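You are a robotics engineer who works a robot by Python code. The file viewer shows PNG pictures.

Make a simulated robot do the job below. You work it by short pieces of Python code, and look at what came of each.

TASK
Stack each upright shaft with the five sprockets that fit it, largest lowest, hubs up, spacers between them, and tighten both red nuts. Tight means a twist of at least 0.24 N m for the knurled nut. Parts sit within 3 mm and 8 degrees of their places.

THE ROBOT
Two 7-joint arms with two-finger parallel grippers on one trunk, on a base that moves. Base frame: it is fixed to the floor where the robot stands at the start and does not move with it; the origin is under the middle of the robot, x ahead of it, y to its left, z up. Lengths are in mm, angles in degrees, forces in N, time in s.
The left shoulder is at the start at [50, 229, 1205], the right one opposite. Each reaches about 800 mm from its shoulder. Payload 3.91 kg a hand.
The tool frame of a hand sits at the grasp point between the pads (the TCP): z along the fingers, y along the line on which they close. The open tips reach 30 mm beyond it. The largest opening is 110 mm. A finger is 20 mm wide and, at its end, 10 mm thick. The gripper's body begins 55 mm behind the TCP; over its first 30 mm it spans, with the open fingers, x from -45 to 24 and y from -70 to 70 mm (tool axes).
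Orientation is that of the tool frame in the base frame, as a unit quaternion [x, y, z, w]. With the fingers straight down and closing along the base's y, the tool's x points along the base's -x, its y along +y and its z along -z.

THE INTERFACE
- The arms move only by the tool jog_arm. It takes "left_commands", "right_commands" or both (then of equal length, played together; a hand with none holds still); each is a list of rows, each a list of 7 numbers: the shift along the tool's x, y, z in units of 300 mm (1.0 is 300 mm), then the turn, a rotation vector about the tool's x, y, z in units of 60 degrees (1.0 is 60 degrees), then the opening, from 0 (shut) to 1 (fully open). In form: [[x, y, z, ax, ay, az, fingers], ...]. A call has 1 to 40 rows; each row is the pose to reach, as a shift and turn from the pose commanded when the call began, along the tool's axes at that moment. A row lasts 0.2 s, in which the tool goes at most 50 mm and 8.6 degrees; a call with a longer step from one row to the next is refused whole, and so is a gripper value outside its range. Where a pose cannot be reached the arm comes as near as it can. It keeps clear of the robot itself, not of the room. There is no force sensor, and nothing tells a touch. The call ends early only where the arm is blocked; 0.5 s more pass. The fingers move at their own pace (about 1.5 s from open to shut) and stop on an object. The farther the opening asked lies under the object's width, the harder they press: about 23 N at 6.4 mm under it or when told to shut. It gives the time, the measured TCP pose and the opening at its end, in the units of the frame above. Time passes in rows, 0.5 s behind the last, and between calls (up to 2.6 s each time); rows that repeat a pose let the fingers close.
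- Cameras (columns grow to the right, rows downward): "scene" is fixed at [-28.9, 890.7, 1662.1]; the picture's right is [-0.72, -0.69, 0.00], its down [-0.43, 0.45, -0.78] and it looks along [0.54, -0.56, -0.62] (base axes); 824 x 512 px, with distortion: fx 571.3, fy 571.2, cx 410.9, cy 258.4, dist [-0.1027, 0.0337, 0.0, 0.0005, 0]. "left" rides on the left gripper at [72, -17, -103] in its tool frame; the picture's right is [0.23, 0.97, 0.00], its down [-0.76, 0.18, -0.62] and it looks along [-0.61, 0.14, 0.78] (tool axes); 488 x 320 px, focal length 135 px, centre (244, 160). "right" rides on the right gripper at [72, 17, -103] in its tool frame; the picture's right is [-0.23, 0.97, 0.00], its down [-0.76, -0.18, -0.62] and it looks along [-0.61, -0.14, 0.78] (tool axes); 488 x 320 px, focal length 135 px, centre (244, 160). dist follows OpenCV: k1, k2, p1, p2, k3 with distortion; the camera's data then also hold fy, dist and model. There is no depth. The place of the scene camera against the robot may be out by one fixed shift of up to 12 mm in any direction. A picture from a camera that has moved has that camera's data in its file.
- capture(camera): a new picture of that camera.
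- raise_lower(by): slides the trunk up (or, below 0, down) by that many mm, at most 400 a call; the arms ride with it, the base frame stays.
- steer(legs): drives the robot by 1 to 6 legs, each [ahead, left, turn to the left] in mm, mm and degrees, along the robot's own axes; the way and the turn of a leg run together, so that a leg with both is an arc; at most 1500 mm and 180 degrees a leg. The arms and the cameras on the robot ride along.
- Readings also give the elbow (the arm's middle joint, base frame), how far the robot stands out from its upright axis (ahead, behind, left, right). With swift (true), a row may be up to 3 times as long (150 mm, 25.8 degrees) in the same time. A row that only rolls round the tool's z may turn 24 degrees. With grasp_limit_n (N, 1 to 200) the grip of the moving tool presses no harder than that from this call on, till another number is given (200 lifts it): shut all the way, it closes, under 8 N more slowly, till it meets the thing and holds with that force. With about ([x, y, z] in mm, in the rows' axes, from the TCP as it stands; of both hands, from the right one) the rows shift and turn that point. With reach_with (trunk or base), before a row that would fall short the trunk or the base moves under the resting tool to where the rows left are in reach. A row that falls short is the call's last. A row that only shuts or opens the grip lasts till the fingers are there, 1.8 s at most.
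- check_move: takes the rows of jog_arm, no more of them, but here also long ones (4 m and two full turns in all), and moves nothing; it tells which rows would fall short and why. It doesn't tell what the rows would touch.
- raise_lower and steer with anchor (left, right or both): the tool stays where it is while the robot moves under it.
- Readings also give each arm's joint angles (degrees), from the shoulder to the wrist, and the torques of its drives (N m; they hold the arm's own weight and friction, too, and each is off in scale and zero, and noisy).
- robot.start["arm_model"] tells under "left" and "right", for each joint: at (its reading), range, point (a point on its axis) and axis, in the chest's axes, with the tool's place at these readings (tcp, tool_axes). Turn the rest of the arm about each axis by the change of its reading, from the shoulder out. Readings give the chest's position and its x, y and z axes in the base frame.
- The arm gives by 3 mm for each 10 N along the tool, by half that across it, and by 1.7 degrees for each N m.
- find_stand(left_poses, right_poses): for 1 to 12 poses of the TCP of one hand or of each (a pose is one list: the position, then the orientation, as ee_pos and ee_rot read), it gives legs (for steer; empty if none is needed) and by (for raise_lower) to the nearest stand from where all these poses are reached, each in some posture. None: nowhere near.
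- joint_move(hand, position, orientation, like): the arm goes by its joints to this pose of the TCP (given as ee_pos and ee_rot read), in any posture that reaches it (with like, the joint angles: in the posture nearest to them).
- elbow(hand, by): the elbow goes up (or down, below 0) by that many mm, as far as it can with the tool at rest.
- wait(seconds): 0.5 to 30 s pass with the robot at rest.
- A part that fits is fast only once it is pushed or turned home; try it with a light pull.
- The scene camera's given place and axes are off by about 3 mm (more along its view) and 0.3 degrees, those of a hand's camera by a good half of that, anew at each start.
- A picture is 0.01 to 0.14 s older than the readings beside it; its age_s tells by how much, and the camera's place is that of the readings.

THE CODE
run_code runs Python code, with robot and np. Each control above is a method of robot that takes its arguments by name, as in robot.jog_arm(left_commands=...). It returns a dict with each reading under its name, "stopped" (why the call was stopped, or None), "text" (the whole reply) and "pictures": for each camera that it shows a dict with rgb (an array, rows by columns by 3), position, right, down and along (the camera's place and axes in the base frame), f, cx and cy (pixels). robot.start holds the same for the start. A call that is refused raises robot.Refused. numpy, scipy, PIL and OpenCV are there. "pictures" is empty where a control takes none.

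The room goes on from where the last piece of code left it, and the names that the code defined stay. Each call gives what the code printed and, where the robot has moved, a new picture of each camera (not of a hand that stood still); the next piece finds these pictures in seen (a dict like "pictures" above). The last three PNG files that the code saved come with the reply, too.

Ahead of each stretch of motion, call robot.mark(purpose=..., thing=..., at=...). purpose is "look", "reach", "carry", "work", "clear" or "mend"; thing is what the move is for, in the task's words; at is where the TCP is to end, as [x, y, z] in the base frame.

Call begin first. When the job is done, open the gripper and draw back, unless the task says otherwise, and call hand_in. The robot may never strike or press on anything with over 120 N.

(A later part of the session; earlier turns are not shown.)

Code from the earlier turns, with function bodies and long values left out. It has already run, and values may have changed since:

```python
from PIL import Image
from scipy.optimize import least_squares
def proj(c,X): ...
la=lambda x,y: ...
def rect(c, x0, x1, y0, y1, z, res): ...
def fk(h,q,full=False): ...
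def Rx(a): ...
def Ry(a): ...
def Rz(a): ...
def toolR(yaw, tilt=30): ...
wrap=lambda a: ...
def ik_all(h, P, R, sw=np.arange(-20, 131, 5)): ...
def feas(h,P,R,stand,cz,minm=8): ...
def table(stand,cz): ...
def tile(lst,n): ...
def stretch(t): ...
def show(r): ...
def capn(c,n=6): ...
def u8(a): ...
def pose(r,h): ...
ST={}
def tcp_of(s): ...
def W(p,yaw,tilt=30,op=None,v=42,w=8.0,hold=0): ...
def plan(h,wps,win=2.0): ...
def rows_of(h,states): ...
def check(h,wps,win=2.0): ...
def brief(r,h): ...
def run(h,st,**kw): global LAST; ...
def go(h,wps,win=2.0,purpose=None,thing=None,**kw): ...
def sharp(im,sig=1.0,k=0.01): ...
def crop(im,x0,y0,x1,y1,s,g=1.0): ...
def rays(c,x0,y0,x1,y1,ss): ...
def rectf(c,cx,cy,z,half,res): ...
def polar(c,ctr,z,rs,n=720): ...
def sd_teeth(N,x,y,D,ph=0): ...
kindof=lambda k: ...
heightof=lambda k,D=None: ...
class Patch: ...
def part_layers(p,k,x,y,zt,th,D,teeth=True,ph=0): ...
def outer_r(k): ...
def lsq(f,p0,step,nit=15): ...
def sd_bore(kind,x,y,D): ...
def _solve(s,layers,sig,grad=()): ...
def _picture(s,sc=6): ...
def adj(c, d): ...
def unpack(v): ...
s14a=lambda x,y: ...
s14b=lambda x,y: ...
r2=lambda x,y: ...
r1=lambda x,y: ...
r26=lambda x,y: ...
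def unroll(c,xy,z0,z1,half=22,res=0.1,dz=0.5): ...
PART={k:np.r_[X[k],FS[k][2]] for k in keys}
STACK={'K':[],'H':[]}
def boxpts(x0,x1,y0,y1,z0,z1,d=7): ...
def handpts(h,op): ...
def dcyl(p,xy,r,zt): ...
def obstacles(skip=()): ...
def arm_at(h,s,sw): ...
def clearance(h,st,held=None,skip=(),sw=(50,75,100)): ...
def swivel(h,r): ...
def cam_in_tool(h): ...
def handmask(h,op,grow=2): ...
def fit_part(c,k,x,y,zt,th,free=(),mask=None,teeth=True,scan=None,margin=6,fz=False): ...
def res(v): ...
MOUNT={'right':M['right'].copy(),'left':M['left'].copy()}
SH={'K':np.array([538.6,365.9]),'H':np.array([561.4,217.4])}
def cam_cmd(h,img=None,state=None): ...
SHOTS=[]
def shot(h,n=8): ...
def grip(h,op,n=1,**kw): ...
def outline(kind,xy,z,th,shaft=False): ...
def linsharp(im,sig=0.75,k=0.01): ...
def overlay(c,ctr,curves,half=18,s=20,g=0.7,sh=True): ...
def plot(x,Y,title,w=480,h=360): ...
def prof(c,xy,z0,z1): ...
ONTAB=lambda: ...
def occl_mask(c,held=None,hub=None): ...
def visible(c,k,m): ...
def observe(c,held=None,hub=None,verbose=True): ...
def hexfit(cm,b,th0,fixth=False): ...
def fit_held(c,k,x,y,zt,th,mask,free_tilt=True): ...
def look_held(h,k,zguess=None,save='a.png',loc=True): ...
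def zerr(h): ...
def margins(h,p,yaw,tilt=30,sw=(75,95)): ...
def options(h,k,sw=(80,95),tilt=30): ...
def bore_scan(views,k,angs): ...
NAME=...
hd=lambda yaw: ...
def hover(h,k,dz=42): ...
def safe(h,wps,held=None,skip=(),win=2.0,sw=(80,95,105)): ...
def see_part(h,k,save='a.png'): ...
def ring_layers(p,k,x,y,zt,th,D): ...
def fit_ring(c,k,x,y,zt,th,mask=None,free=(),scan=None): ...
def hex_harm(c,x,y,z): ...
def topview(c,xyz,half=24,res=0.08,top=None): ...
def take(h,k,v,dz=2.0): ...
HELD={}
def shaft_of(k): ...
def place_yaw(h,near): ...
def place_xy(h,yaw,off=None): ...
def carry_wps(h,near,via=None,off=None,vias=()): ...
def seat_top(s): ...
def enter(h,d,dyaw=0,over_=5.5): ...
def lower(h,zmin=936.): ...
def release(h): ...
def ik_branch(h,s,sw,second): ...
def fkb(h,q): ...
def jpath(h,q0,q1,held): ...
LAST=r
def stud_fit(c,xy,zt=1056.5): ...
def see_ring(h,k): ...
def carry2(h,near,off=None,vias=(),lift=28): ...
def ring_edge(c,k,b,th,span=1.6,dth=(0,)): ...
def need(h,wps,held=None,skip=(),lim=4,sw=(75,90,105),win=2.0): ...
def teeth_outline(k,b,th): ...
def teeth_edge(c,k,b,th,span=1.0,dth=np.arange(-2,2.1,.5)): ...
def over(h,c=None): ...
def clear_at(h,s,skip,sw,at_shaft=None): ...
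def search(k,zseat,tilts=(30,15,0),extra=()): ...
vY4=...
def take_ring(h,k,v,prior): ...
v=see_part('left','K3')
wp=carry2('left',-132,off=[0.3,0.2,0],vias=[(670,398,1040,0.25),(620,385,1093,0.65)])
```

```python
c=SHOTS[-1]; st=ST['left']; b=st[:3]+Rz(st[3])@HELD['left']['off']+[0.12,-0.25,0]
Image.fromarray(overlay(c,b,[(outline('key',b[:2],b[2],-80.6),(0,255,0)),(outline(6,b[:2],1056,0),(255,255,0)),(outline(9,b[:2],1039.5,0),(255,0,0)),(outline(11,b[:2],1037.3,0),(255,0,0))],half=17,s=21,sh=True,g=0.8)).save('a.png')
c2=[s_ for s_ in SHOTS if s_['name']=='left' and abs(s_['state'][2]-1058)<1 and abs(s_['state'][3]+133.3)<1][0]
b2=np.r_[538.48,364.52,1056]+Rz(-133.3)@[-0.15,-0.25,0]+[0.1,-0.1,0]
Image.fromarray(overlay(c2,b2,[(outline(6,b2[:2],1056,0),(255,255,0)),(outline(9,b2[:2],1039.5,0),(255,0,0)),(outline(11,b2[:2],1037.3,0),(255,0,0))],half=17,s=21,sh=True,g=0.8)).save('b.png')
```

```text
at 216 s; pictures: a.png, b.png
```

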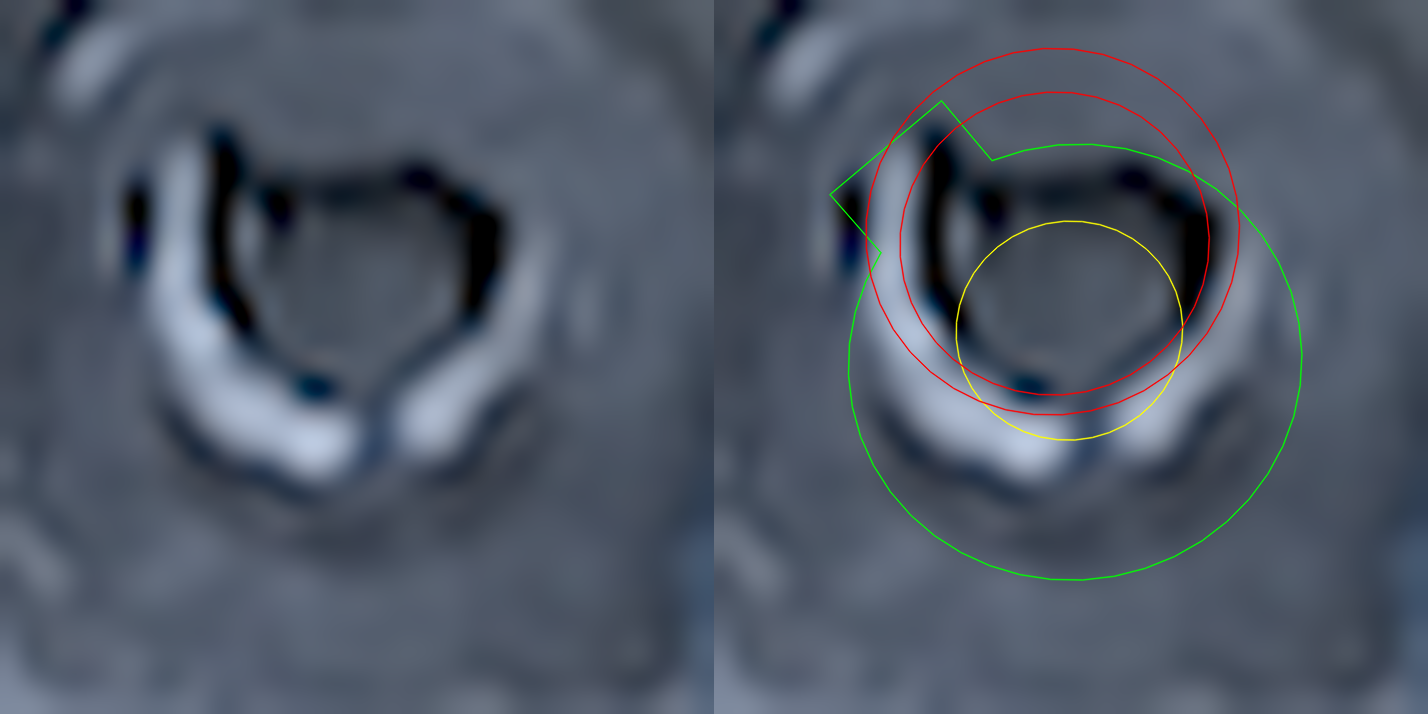

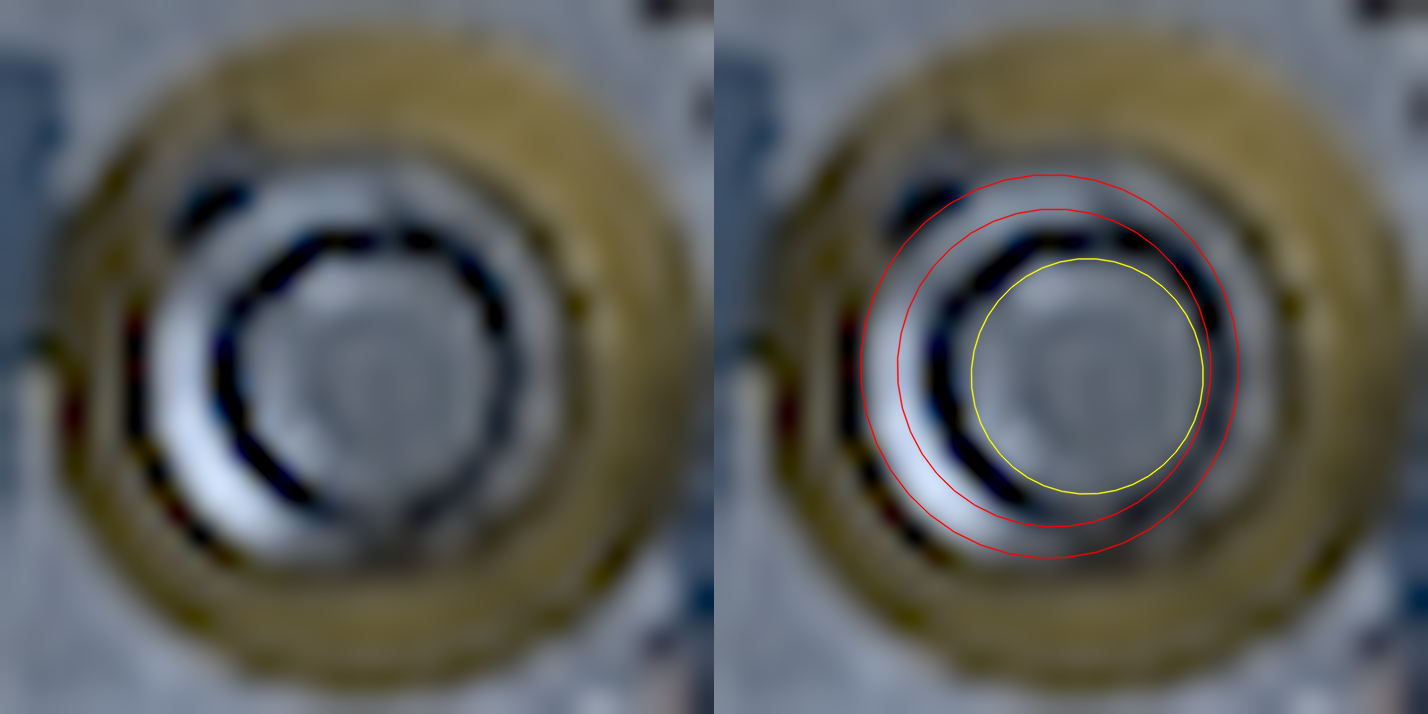

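```python
if enter('left',[0.1,0.2]):
    lower('left',zmin=987); release('left')
    s=ST['left']; print('swivel',swivel('left',LAST))
    for tl in (0,5,10):
        for yp in (-170,-160,-150,-140):
            print(tl,yp,[round(min(margins('left',PART['Y3'][:3]+[0,0,dz],yp,tl,(sw,)) for dz in (0,100,200))) for sw in (80,95)],round(clear_at('left',np.r_[PART['Y3'][:3],yp,tl,56],('Y3',),(80,95))),[round(margins('left',np.r_[SH['K'],1090],yp+138,tl,(sw,))) for sw in (80,95)])
```

```text
left stop None t 217.5 hub [ 539.06  364.78 1046.65] err [ 0.14  0.18 -0.26] rot [-0.11  0.13  0.14] w 39.2
   q [86.7, 25.9, -77.3, 97.7, -79.0, 96.8, -68.5] elbow [415.5, 649.6, 1195.0] chest [139.6, 252.1, 1205.9] tq [14.25, 0.48, 7.19, -0.05, 0.2, -0.19, -0.01]
left stop None t 219.0 hub [539.08 364.34 986.96] err [ 0.14 -0.22 -0.06] rot [-0.2   0.09  0.25] w 39.2
   q [80.9, 26.5, -81.0, 98.3, -85.0, 91.6, -70.3] elbow [410.3, 654.4, 1164.3] chest [139.6, 252.1, 1205.9] tq [14.33, 0.04, 7.36, 0.61, 0.21, -0.19, -0.02]
left stop None t 219.6 hub [540.23 364.85 987.85] err [1.24 0.28 0.84] rot [-0.14 -0.01  0.36] w 56.4
   q [81.0, 26.5, -80.9, 98.2, -84.9, 91.6, -70.3] elbow [410.3, 654.4, 1164.3] chest [139.5, 252.1, 1206.0] tq [12.97, -0.48, 6.11, 0.6, 0.14, -0.12, -0.03]
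swivel 81
0 -170 [9, 19] 45 [9, 21]
0 -160 [9, 19] 41 [9, 21]
0 -150 [9, 19] 33 [9, 21]
0 -140 [9, 19] 21 [9, 21]
5 -170 [10, 20] 38 [13, 25]
5 -160 [11, 20] 34 [12, 24]
5 -150 [12, 21] 26 [11, 23]
5 -140 [13, 21] 14 [11, 23]
10 -170 [12, 20] 27 [17, 29]
10 -160 [13, 21] 23 [15, 28]
10 -150 [15, 22] 16 [14, 26]
10 -140 [16, 23] 5 [12, 24]
at 220 s; pictures: scene, left
```

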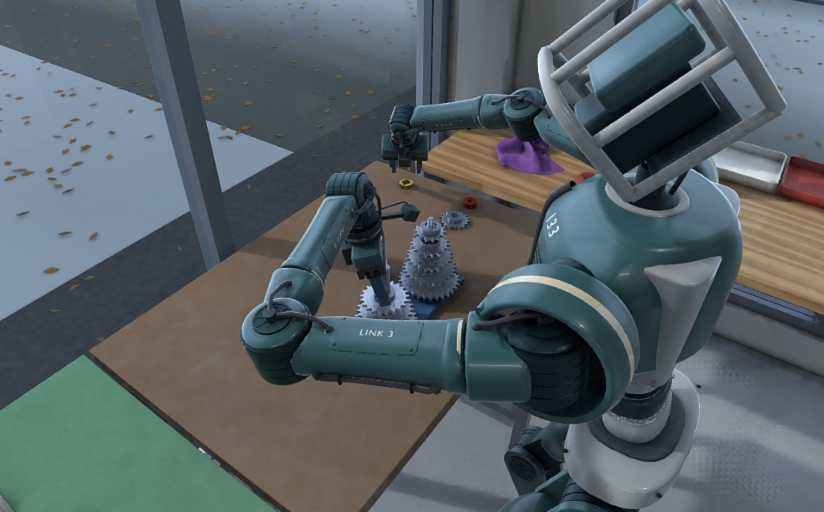

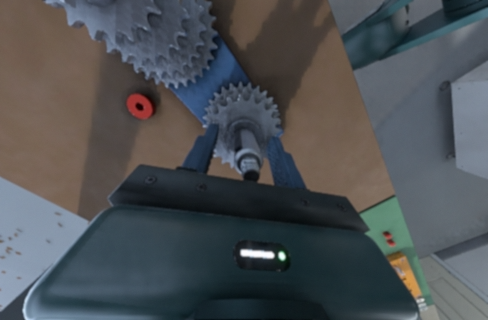

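```python
sv=list(STACK['K']); STACK['K']+=['Y4','K4']
for tl in (5,10,15):
    for yp in (-100,-90,-60,-30,150,165,180,200):
        A=arm_at('right',np.r_[PART['Y3'][:3],yp,tl,50],(95,110)); 
        d=138.3 if yp<100 else -221.7
        B=arm_at('right',np.r_[SH['K'],1090,yp+d,tl,50],(95,110))
        print(tl,yp,[(round(a[0]),round(a[2][6])) for a in A],round(clear_at('right',np.r_[PART['Y3'][:3],yp,tl,56],('Y3',),(95,110))),round(yp+d),[(round(a[0]),round(a[2][6])) for a in B])
STACK['K'][:]=sv
```

```text
5 -100 [(14, -148), (14, -145)] 15 38 [(23, 56), (32, 53)]
5 -90 [(14, -157), (14, -154)] 20 48 [(24, 46), (32, 43)]
5 -60 [(-3, 175), (-7, 179)] 21 78 [(25, 14), (33, 11)]
5 -30 [(10, 147), (10, 152)] 48 108 [(25, -18), (33, -21)]
5 150 [(12, -44), (12, -41)] 13 -72 [(8, 164), (11, 161)]
5 165 [(13, -59), (13, -56)] 29 -57 [(16, 150), (25, 147)]
5 180 [(14, -74), (14, -71)] 37 -42 [(17, 135), (27, 133)]
5 200 [(15, -93), (15, -90)] 34 -22 [(18, 116), (29, 114)]
10 -100 [(17, -148), (17, -146)] 15 38 [(26, 59), (34, 57)]
10 -90 [(16, -156), (16, -154)] 20 48 [(27, 48), (35, 46)]
10 -60 [(-6, 178), (-6, -178)] 25 78 [(30, 15), (36, 12)]
10 -30 [(9, 151), (9, 157)] 55 108 [(30, -19), (36, -23)]
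10 150 [(14, -49), (14, -47)] 4 -72 [(8, 164), (10, 162)]
10 165 [(16, -64), (16, -63)] 19 -57 [(11, 151), (22, 148)]
10 180 [(17, -79), (17, -78)] 27 -42 [(13, 137), (23, 135)]
10 200 [(18, -97), (18, -96)] 23 -22 [(16, 118), (26, 117)]
15 -100 [(21, -148), (21, -147)] 15 38 [(28, 62), (36, 61)]
15 -90 [(16, -156), (18, -154)] 20 48 [(31, 51), (37, 49)]
15 -60 [(-7, -179), (-3, -175)] 30 78 [(36, 16), (39, 13)]
15 -30 [(9, 156), (9, 162)] 62 108 [(35, -20), (39, -25)]
15 150 [(16, -55), (16, -55)] -5 -72 [(6, 164), (10, 162)]
15 165 [(18, -70), (18, -70)] 9 -57 [(7, 151), (17, 150)]
15 180 [(20, -84), (20, -85)] 13 -42 [(9, 138), (20, 137)]
15 200 [(22, -101), (22, -102)] 12 -22 [(13, 121), (24, 120)]
at 220 s; pictures: none, as the robot has not moved
```

```python
s=ST['left']
wp=[W(s[:3]-50*hd(s[3])+[0,0,40],s[3]+2,15,v=25),W(hover('left','K5'),-72,30,58)]
need('left',wp)
r=go('left',wp,purpose='reach',thing=NAME['K5'])
vK5=see_part('left','K5','c.png')
take_ring('right','Y4',vY4,109.6)
wp=carry2('right',120,off=[0.,0.5,0],vias=[(780,110,1050,0.3),(640,270,1090,0.7)]); print([(w_['p'],w_['yaw']) for w_ in wp]); need('right',wp[:-1],'Y4',sw=(95,110,125))
print(clear_at('right',np.r_[SH['K'],994,wp[-1]['yaw'],30,56],('Y4',),(95,110,125),'K'))
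```

```text
13 rows; near: {('fing', 'shaftK'): (14, 1), ('fing', 'studK'): (21, 1)} every row is in reach
left stop None t 222.7 hub [607.62 549.33 939.95] err [-0.46 -0.07 -0.41] rot [0.36 0.08 0.02] w 57.2
   q [68.1, 54.1, -73.8, 89.5, -79.4, 68.7, -52.4] elbow [293.6, 753.5, 1138.4] chest [139.2, 253.6, 1206.4] tq [12.8, 2.05, 6.49, 1.17, 0.29, -0.23, -0.06]
K5 seen at [608.72 549.96 -58.45 898.42] vs map [0.61 0.68] -0.1 rms 5.9
right stop None t 224.0 hub [884.65 -44.4  893.62] err [ 0.63 -0.49 -0.32] rot [ 0.   -0.08 -0.02] w 53.6
   q [84.8, 21.5, -121.6, 28.6, -92.9, 58.6, 74.8] elbow [529.6, -14.6, 1165.9] chest [139.2, 253.7, 1206.4] tq [16.95, 0.12, 2.2, -1.77, -0.44, -0.07, 0.03]
right stop None t 224.7 hub [884.65 -44.4  893.72] err [ 0.63 -0.49 -0.22] rot [ 0.   -0.08 -0.02] w 35.2
   q [84.8, 21.4, -121.6, 28.6, -92.9, 58.6, 74.8] elbow [529.6, -14.6, 1165.9] chest [139.2, 253.6, 1206.4] tq [16.73, -0.18, 2.28, -2.13, -0.35, -0.05, -0.02]
in hand [884.71 -42.49 111.35 891.93] offset fwd,left [-0.58  1.49] rms 4.1 
edge fit [884.71 -42.49 109.06]
angles 109.6 110.05818960937083 111.3488399766495 109.05818960937083 -> 109.82909480468541
[(array([884.  , -43.92, 921.93]), np.float64(-48.0)), (array([ 780.,  110., 1050.]), np.float64(2.8412715585943715)), (array([ 640.,  270., 1090.]), np.float64(70.62963363672019)), (array([ 538.91,  365.31, 1087.  ]), np.float64(121.47090519531457)), (array([ 538.91,  365.31, 1058.  ]), np.float64(121.47090519531457))]
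25 rows; near: {('part', 'studK'): (18, 22), ('fing', 'studK'): (22, 23)} every row is in reach
28.277774402473224
at 225 s; pictures: scene, right, left, c.png, a.png, b.png
```

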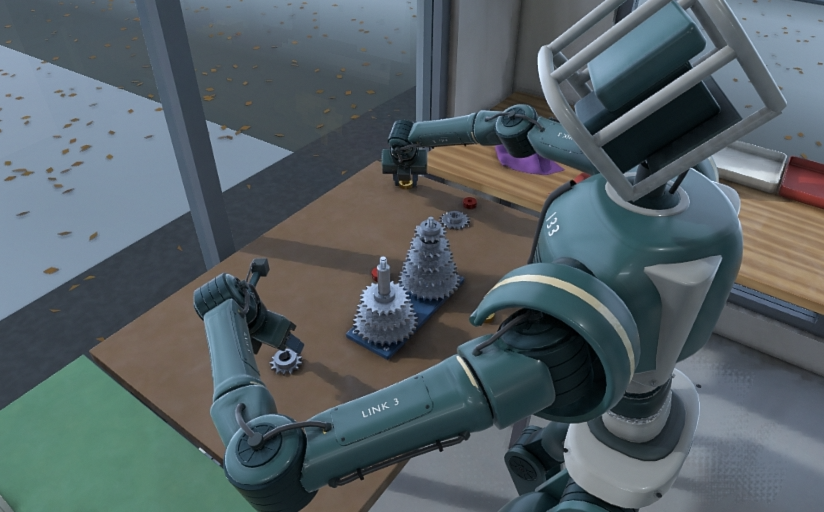

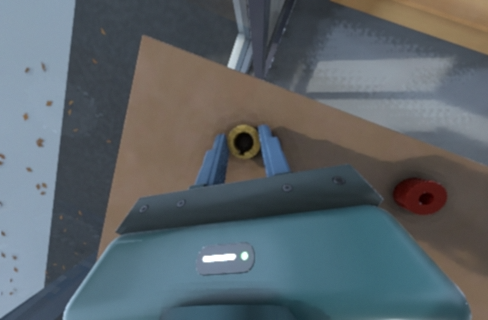

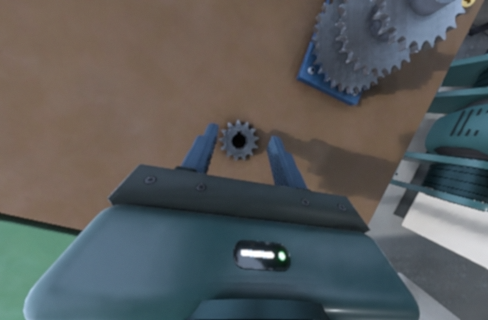

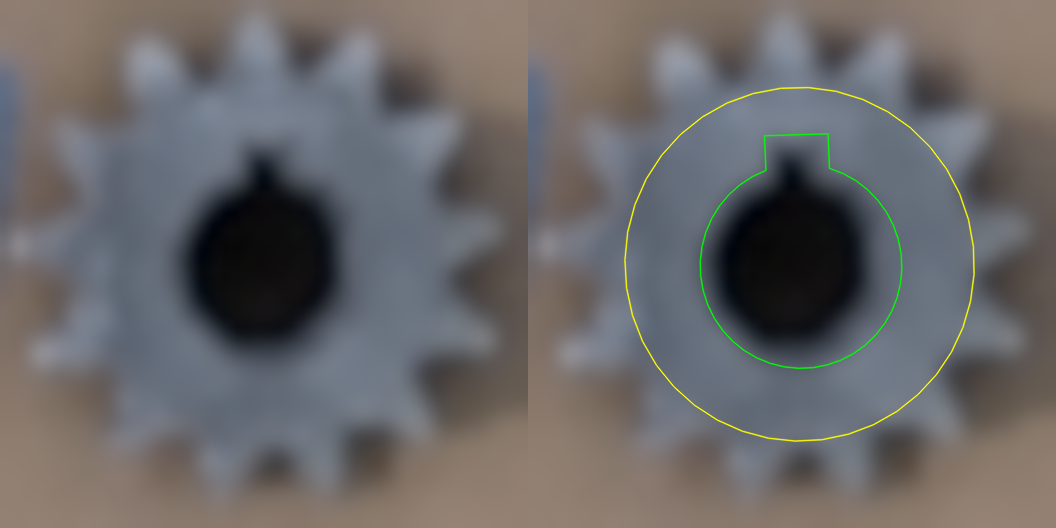

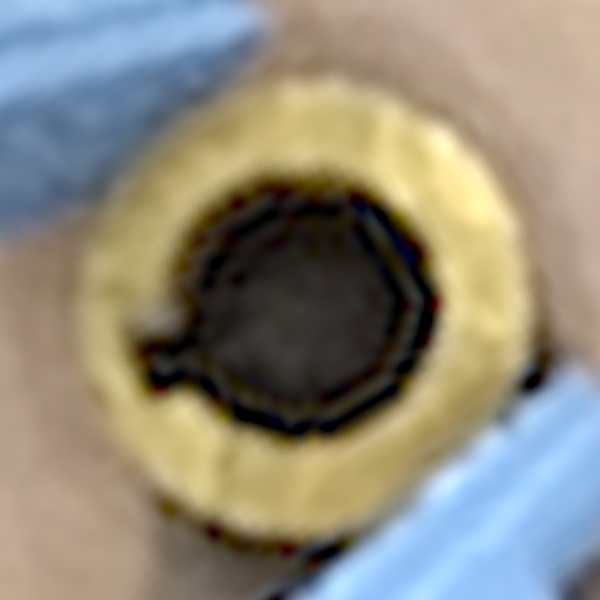

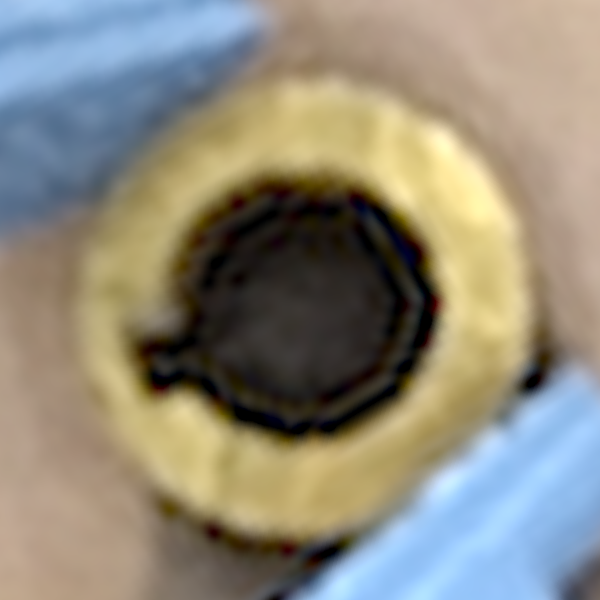

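```python
def observe(c,held=None,hub=None,verbose=True):
    c0=adj(dict(c,position=c['raw']['position'],right=c['raw']['right'],down=c['raw']['down'],along=c['raw']['along']),MOUNT[c['name']])
    m=occl_mask(c0,held,hub); ob=[]
    for k in ONTAB():
        d=PART[k][:3]-c0['position']
        if visible(c0,k,m)<0.85 or np.hypot(*d[:2])>1.7*-d[2] or k=='K5': continue
        v,rms,p=fit_part(c0,k,*PART[k],mask=m,margin=4)
        if np.hypot(*(v[:2]-PART[k][:2]))<7: ob.append((k,proj(c0,[v[0],v[1],PART[k][2]])[0],max(0.1,rms/40)*(1 if k[0] in 'KH' else 2),v[2]))
    def f(d):
        cc=adj(c0,d); return np.concatenate([(proj(cc,PART[k][:3])[0]-uv)/np.hypot(s,0.15) for k,uv,s,_ in ob]+[d/[1,1,1,.15,.15,.15]])
    o=least_squares(f,np.zeros(6),loss='soft_l1'); c['map']=adj(c0,o.x); c['obs']=ob; c['c0']=c0
    if verbose: print('located by',[k for k,*_ in ob],'map-cmd',c['map']['position']-c['position'])
    return c['map']
r=go('right',wp,purpose='carry',thing='yellow spacer')
d1,d2=over('right')
```

```text
right stop None t 230.4 hub [ 539.39  365.12 1057.38] err [ 0.41 -0.15 -0.59] rot [-0.18 -0.1  -0.22] w 35.2
   q [99.8, 22.9, -95.8, 95.2, -60.4, 65.0, -45.3] elbow [529.9, -15.3, 1253.7] chest [139.0, 253.1, 1203.9] tq [13.52, -0.45, 6.55, -0.29, 0.3, -0.33, 0.03]
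in-hand change [-0.2 -0.2] 0.0
located by [] map-cmd [-0.12  2.01  0.31]
shaft - bore: by map [-0.19 -1.41] by stud [-0.54  0.12] score 0.73 dz -0.3 angle 279.3 off [-0.58  0.6  -2.  ]
at 230 s; pictures: scene, right, a.png
```

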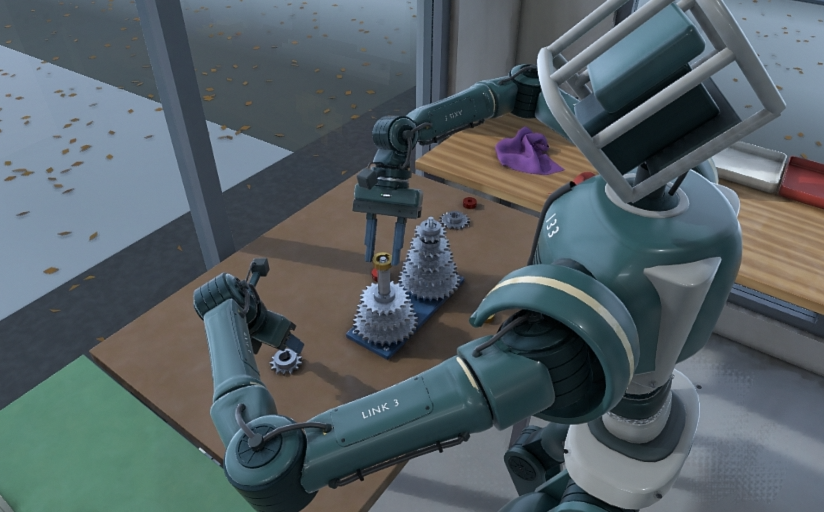

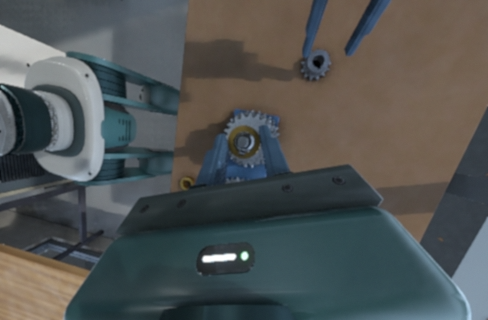

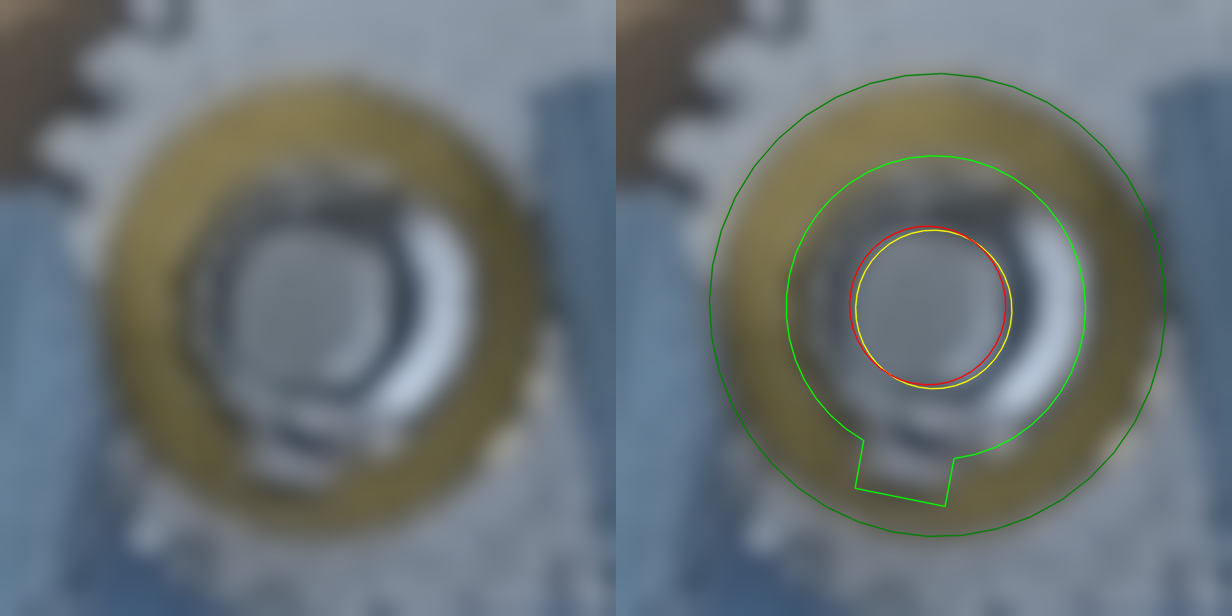

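```python
if enter('right',[-0.4,-0.1]):
    lower('right'); release('right'); print('swivel',swivel('right',LAST))
    s=ST['right']
    wp=[W(s[:3]-25*hd(s[3])+[0,0,70],s[3],v=30),W([640,240,1088],118),W([675,100,1050],114),W(hover('right','K4'),112,30,58)]
    need('right',wp,sw=(95,110))
    r=go('right',wp,purpose='reach',thing=NAME['K4'])
    v=see_part('right','K4')
```

```text
right stop None t 231.8 hub [ 538.09  365.12 1041.48] err [-0.49 -0.05 -0.49] rot [-0.18 -0.1  -0.22] w 35.2
   q [98.4, 23.0, -96.7, 95.9, -61.9, 63.5, -45.3] elbow [528.9, -14.8, 1246.0] chest [139.0, 253.1, 1203.8] tq [12.9, -0.25, 6.43, -0.17, 0.42, -0.26, -0.04]
right stop None t 233.1 hub [537.69 364.42 995.78] err [-0.89 -0.75  1.61] rot [-0.18 -0.1  -0.22] w 35.2
   q [93.8, 22.6, -99.4, 95.7, -65.9, 59.5, -46.5] elbow [533.2, -13.7, 1223.7] chest [138.9, 253.1, 1203.8] tq [13.1, -0.64, 6.5, 0.15, 0.29, -0.39, 0.0]
right stop None t 233.9 hub [537.69 364.52 995.58] err [-0.89 -0.65  1.41] rot [-0.18 -0.1  -0.22] w 54.2
   q [93.7, 22.6, -99.4, 95.7, -65.9, 59.5, -46.5] elbow [533.2, -13.7, 1223.7] chest [138.9, 253.1, 1203.8] tq [13.41, -0.16, 6.45, 0.51, 0.35, -0.25, 0.0]
swivel 99
15 rows; near: {('fing', 'studK'): (21, 2)} every row is in reach
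right stop None t 237.5 hub [680.39  -6.09 938.55] err [-2.79  1.21 -1.61] rot [ 0.26 -0.13  0.07] w 58.0
   q [83.1, 59.5, -95.8, 70.6, -58.8, 80.0, -97.6] elbow [437.1, -192.3, 1185.9] chest [138.4, 254.1, 1207.2] tq [12.3, 0.45, 5.79, 0.98, 0.46, 0.15, 0.04]
K4 seen at [684.22  -8.29   2.88 898.12] vs map [ 1.06 -0.92] -0.7 rms 6.2
at 238 s; pictures: scene, right, a.png
```

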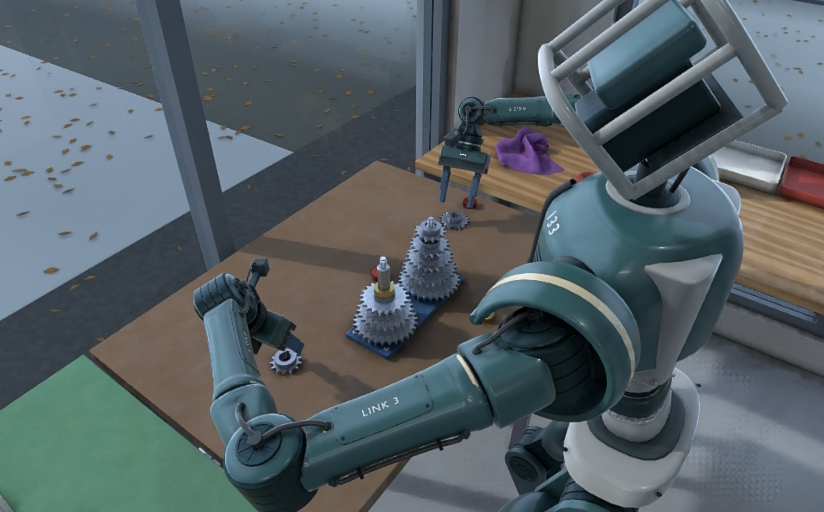

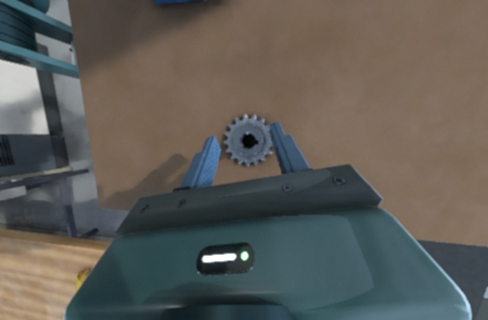

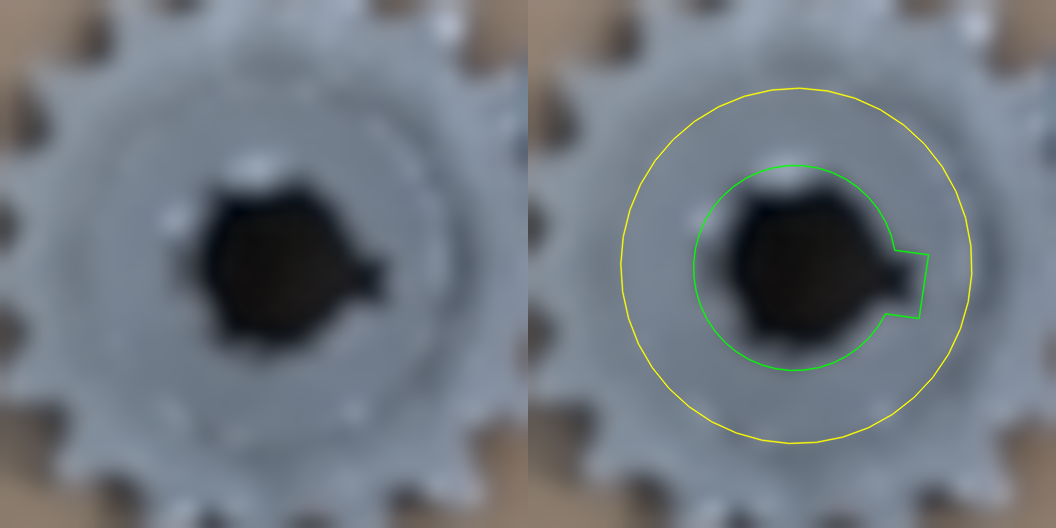

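```python
c,w=take('right','K4',v)
wp=carry2('right',28,off=[0.,0.8,0],vias=[(635,140,1094,0.45)]); need('right',wp[:-1],'K4',sw=(90,110))
r=go('right',wp,purpose='carry',thing=NAME['K4'])
d1,d2=over('right')
```

```text
right stop None t 238.8 hub [683.77  -8.22 900.04] err [-1.01 -0.2  -0.11] rot [ 0.17 -0.06  0.09] w 58.0
   q [78.4, 57.1, -95.8, 66.4, -58.7, 77.0, -101.4] elbow [445.6, -180.2, 1169.2] chest [138.4, 254.1, 1207.2] tq [11.92, 1.14, 5.48, 0.43, 0.48, 0.11, -0.04]
right stop None t 239.5 hub [683.77  -8.22 900.04] err [-1.01 -0.2  -0.11] rot [ 0.17 -0.06  0.09] w 39.8
   q [78.4, 57.1, -95.8, 66.4, -58.7, 77.0, -101.4] elbow [445.6, -180.2, 1169.2] chest [138.4, 254.1, 1207.2] tq [12.35, 1.62, 5.56, 0.83, 0.5, 0.11, 0.01]
in hand [683.47  -7.22   2.88 898.12] offset fwd,left [1.28 0.89] rms 6.5 
16 rows; near: {('part', 'studH'): (18, 10), ('part', 'studK'): (18, 13), ('fing', 'studK'): (24, 14)} every row is in reach
right stop None t 243.5 hub [ 537.7   364.19 1064.69] err [-0.27  1.39  0.41] rot [-0.13  0.06  0.2 ] w 39.8
   q [112.5, 13.3, -102.0, 116.2, -103.8, 71.6, 88.3] elbow [513.6, 30.9, 1321.4] chest [139.8, 253.1, 1205.8] tq [11.85, 0.87, 6.42, -1.64, -0.61, 0.11, -0.05]
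in-hand change [ 0.   -0.25] 0.0
located by ['N1'] map-cmd [0.11 2.64 0.52]
shaft - bore: by map [ 0.12 -1.03] by stud [ 0.13 -1.05] score 0.92 dz -0.5 angle -80.7 off [ 1.28  0.89 -2.  ]
at 244 s; pictures: scene, right, a.png, b.png
```

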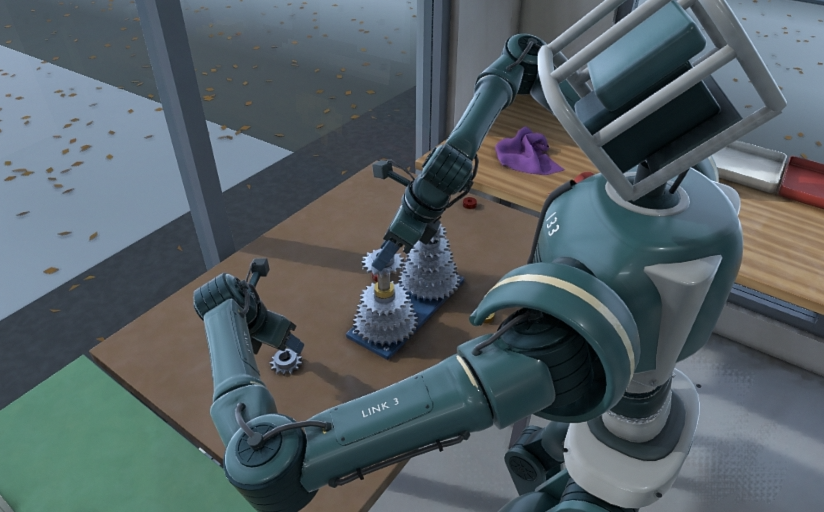

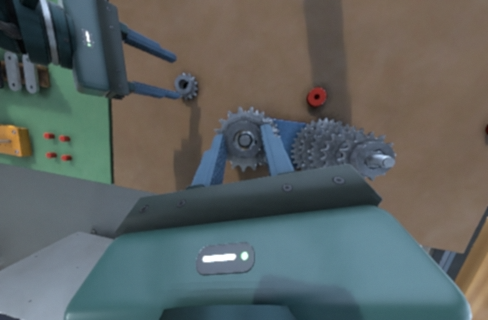

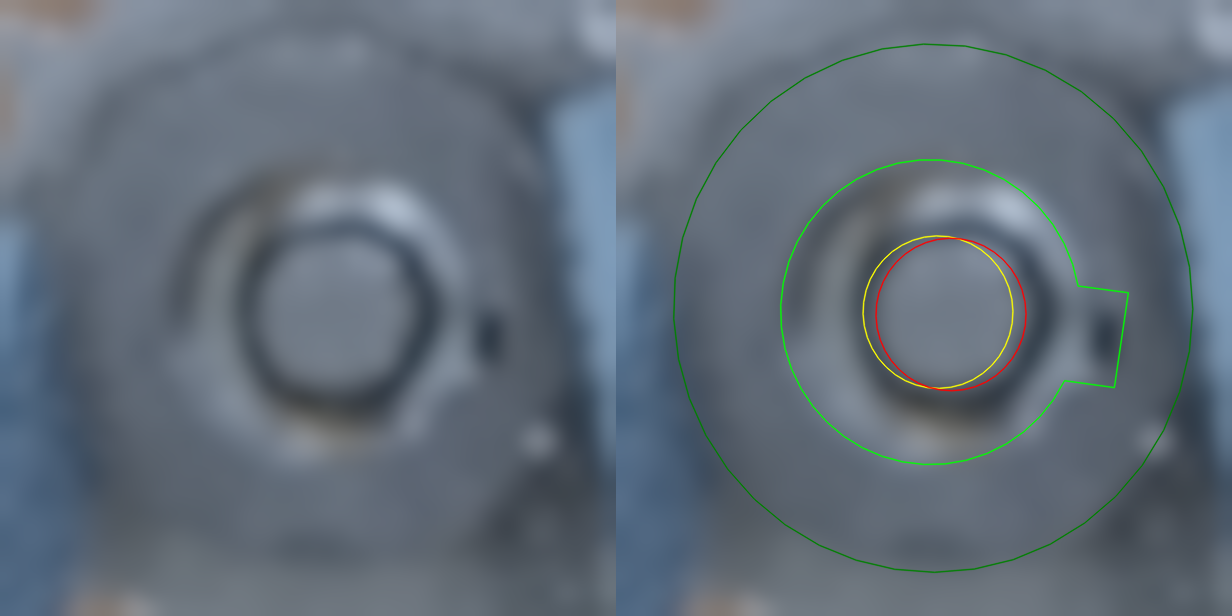

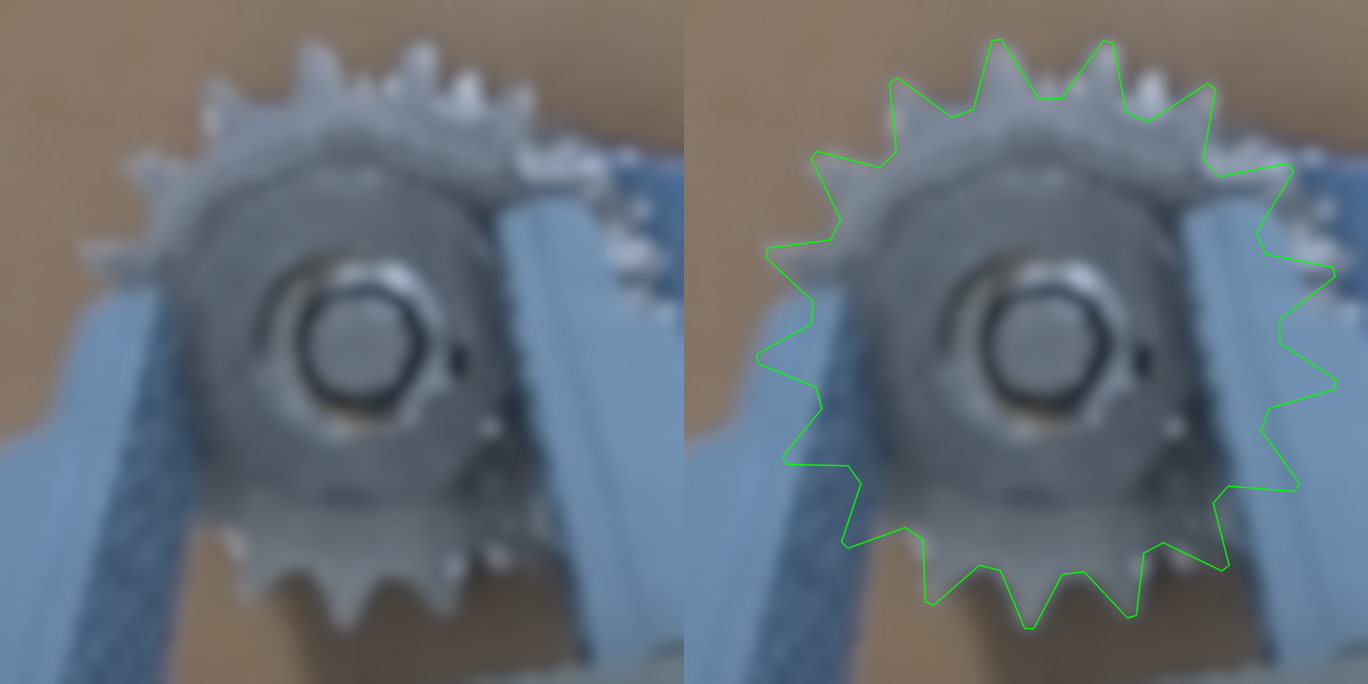

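```python
print(ST['right'], HELD)
if enter('right',[0.12,-1.0]):
    lower('right'); print(zerr('right')); release('right')
print(ST['right'], STACK)
```

```text
[ 538.    362.81 1064.3    28.42   30.     30.  ] {'right': {'k': 'K4', 'off': array([ 1.28,  0.89, -2.  ]), 'ang': np.float64(-109.11900457243861)}}
right stop None t 244.8 hub [ 537.11  364.07 1047.92] err [-0.99  2.19 -0.39] rot [0.11 0.   0.26] w 39.8
   q [110.7, 13.2, -103.6, 116.8, -106.7, 70.6, 89.6] elbow [518.6, 29.8, 1310.2] chest [139.6, 253.3, 1205.8] tq [12.09, 1.51, 5.34, -1.33, -0.52, 0.73, -0.01]
right stop None t 246.3 hub [ 536.26  363.31 1011.81] err [-1.79  1.39 -0.69] rot [0.16 0.13 0.4 ] w 39.8
   q [106.8, 12.3, -106.9, 117.1, -112.9, 69.2, 92.7] elbow [524.4, 37.2, 1290.7] chest [139.6, 253.6, 1205.8] tq [11.49, 2.9, 4.36, -0.96, -0.24, 1.04, -0.04]
-0.6865334794731552
right stop None t 247.2 hub [ 537.06  361.59 1010.55] err [-1.09 -0.31 -1.99] rot [ 0.33 -0.05 -0.05] w 55.4
   q [108.1, 12.1, -107.7, 117.4, -112.1, 68.6, 93.6] elbow [523.1, 38.1, 1294.8] chest [138.3, 253.5, 1203.4] tq [11.34, 0.65, 5.61, -0.62, -0.46, 0.14, -0.03]
[ 538.12  361.81 1012.5    28.42   30.     56.  ] {'K': ['K1', 'Y2', 'K2', 'Y1', 'K3', 'Y4', 'K4'], 'H': ['H1', 'B2', 'H2', 'B1', 'H3', 'B4', 'H4', 'B3', 'H5']}
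at 247 s; pictures: scene, right
```

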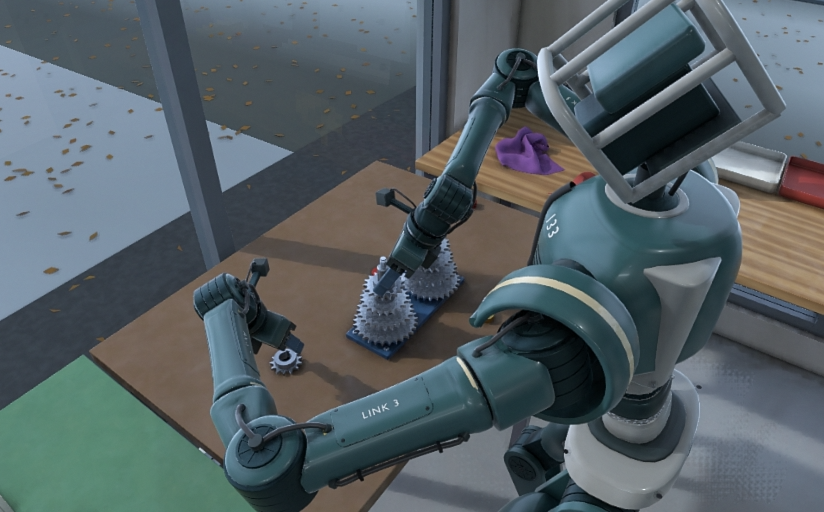

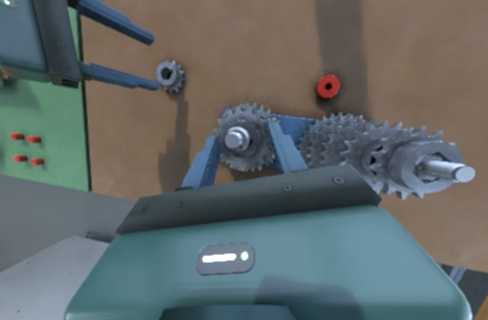

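```python
h='right'; print(swivel(h,LAST))
py=PART['Y3'][:3]; pk=np.r_[SH['K'],1023.]
for tilt in (8,12,15,20,25,30):
    for yaw in (-50,-40,-30,-20,-10,0):
        sw=(100,115)
        a=arm_at(h,np.r_[py,yaw,tilt,50],sw); b=arm_at(h,np.r_[pk,yaw+137.3,tilt,50],sw)
        print(tilt,yaw,'pick',[(round(x[0]),round(x[2][6]),round(x[2][5])) for x in a],round(clear_at(h,np.r_[py,yaw,tilt,50],('Y3',),sw)),'place',[(round(x[0]),round(x[2][6]),round(x[2][5])) for x in b],round(clear_at(h,np.r_[pk,yaw+137.3,tilt,50],('Y3',),sw,'K')))
```

```text
112
8 -50 pick [(2, 170, 81), (-2, 174, 68)] 31 place [(36, 6, 77), (33, 3, 66)] 85
8 -40 pick [(11, 161, 81), (7, 165, 68)] 40 place [(36, -6, 77), (33, -9, 66)] 87
8 -30 pick [(10, 151, 80), (10, 156, 67)] 52 place [(35, -17, 77), (33, -20, 67)] 86
8 -20 pick [(9, 142, 80), (9, 147, 67)] 44 place [(35, -28, 78), (33, -32, 67)] 82
8 -10 pick [(8, 132, 79), (8, 138, 66)] 36 place [(35, -39, 79), (32, -43, 69)] 75
8 0 pick [(7, 122, 78), (7, 129, 65)] 32 place [(34, -50, 80), (31, -54, 70)] 68
12 -50 pick [(-1, 173, 85), (-4, 176, 72)] 35 place [(38, 6, 72), (36, 3, 61)] 79
12 -40 pick [(8, 164, 85), (3, 169, 72)] 46 place [(38, -6, 73), (36, -10, 61)] 81
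12 -30 pick [(9, 155, 84), (9, 161, 71)] 57 place [(38, -18, 73), (35, -22, 62)] 80
12 -20 pick [(8, 146, 83), (8, 152, 70)] 52 place [(37, -30, 74), (35, -34, 64)] 76
12 -10 pick [(6, 137, 82), (6, 143, 69)] 45 place [(36, -41, 76), (34, -46, 66)] 69
12 0 pick [(5, 127, 81), (5, 134, 68)] 41 place [(35, -52, 78), (33, -57, 68)] 62
15 -50 pick [(-3, 175, 88), (-6, 178, 75)] 39 place [(40, 6, 69), (37, 3, 58)] 74
15 -40 pick [(6, 166, 88), (1, 171, 74)] 50 place [(40, -7, 69), (37, -10, 58)] 76
15 -30 pick [(9, 158, 87), (9, 163, 74)] 62 place [(40, -19, 70), (37, -23, 59)] 75
15 -20 pick [(7, 149, 86), (7, 155, 73)] 58 place [(39, -31, 72), (36, -36, 61)] 71
15 -10 pick [(6, 140, 85), (6, 147, 72)] 52 place [(38, -43, 73), (35, -48, 63)] 64
15 0 pick [(4, 130, 83), (4, 138, 71)] 48 place [(37, -54, 76), (34, -60, 66)] 58
20 -50 pick [(-6, 178, 93), (-7, -179, 79)] 45 place [(39, 6, 63), (36, 3, 52)] 66
20 -40 pick [(2, 170, 92), (-3, 175, 79)] 56 place [(42, -8, 64), (35, -12, 52)] 69
20 -30 pick [(9, 162, 92), (4, 168, 79)] 68 place [(43, -21, 65), (35, -26, 54)] 67
20 -20 pick [(7, 154, 91), (7, 160, 78)] 68 place [(42, -34, 67), (35, -40, 57)] 63
20 -10 pick [(5, 145, 89), (5, 153, 77)] 63 place [(40, -46, 70), (35, -52, 60)] 57
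20 0 pick [(3, 135, 87), (3, 144, 76)] 60 place [(38, -58, 73), (36, -64, 64)] 50
25 -50 pick [(-8, -180, 97), (-4, -176, 84)] 51 place [(36, 6, 58), (34, 3, 46)] 59
25 -40 pick [(-1, 173, 97), (-6, 178, 84)] 63 place [(39, -9, 58), (34, -13, 47)] 61
25 -30 pick [(6, 166, 97), (0, 172, 84)] 74 place [(43, -24, 60), (34, -29, 49)] 60
25 -20 pick [(7, 158, 96), (7, 165, 84)] 78 place [(44, -38, 63), (34, -44, 53)] 56
25 -10 pick [(4, 149, 94), (4, 158, 83)] 75 place [(42, -50, 67), (34, -57, 57)] 49
25 0 pick [(2, 140, 92), (2, 150, 82)] 73 place [(40, -62, 71), (34, -69, 63)] 43
30 -50 pick [(-5, -177, 101), (-2, -174, 88)] 57 place [(34, 6, 52), (33, 4, 40)] 51
30 -40 pick [(-4, 176, 101), (-7, -179, 88)] 68 place [(37, -11, 52), (33, -16, 41)] 54
30 -30 pick [(3, 169, 101), (-3, 175, 89)] 80 place [(42, -27, 55), (33, -34, 44)] 52
30 -20 pick [(7, 162, 101), (3, 169, 89)] 89 place [(46, -41, 59), (33, -49, 49)] 48
30 -10 pick [(4, 154, 99), (4, 163, 88)] 87 place [(44, -55, 64), (33, -63, 55)] 42
30 0 pick [(1, 144, 97), (1, 155, 87)] 86 place [(41, -66, 69), (33, -74, 61)] 36
at 247 s; pictures: none, as the robot has not moved
```

```python
h='right'; s=ST[h]; hv=hover(h,'Y3')
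wp=[W(s[:3]-30*hd(s[3])+[0,0,28],s[3],30,v=25),W([455,290,1050],5,22,op=54),W([424,215,995],-22,15,op=54),W(hv,-25,15,op=54,v=28)]
need(h,wp,skip=('Y3','K4'),sw=(100,115))
```

```text
13 rows; near: {('fing', 'shaftK'): (12, 1)} every row is in reach
at 247 s; pictures: scene
```

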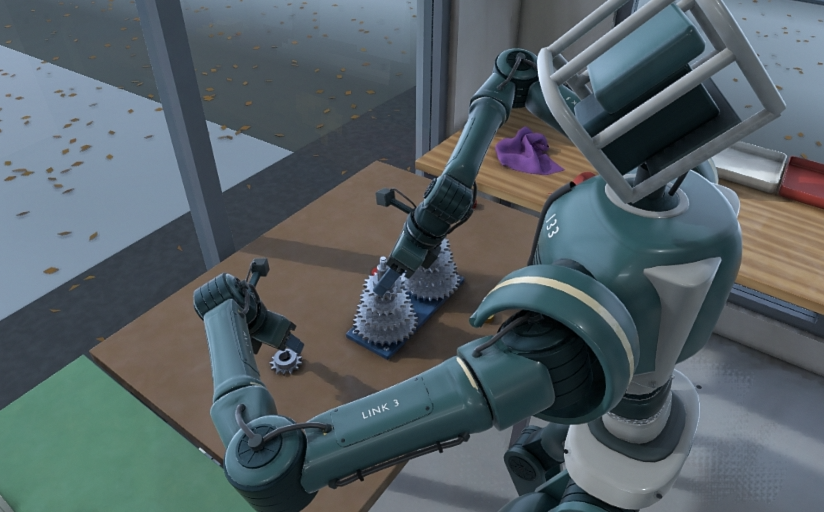

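```python
go(h,wp,purpose='reach',thing=NAME['Y3'])
vY3=see_ring(h,'Y3'); print(swivel(h,LAST))
```

```text
right stop None t 250.2 hub [421.85 202.77 931.22] err [-1.52 -0.25 -2.72] rot [-0.12 -0.04  0.17] w 54.7
   q [101.4, 19.3, -116.0, 139.2, -106.5, 81.0, 155.4] elbow [529.0, -3.9, 1258.0] chest [138.3, 253.5, 1203.9] tq [9.53, -0.35, 4.04, 1.56, -0.16, 0.44, 0.05]
Y3 seen at [424.27 204.83 144.8  891.93] vs map [0.92 1.77] 2.8 rms 2.4 
109
at 250 s; pictures: scene, right, a.png
```

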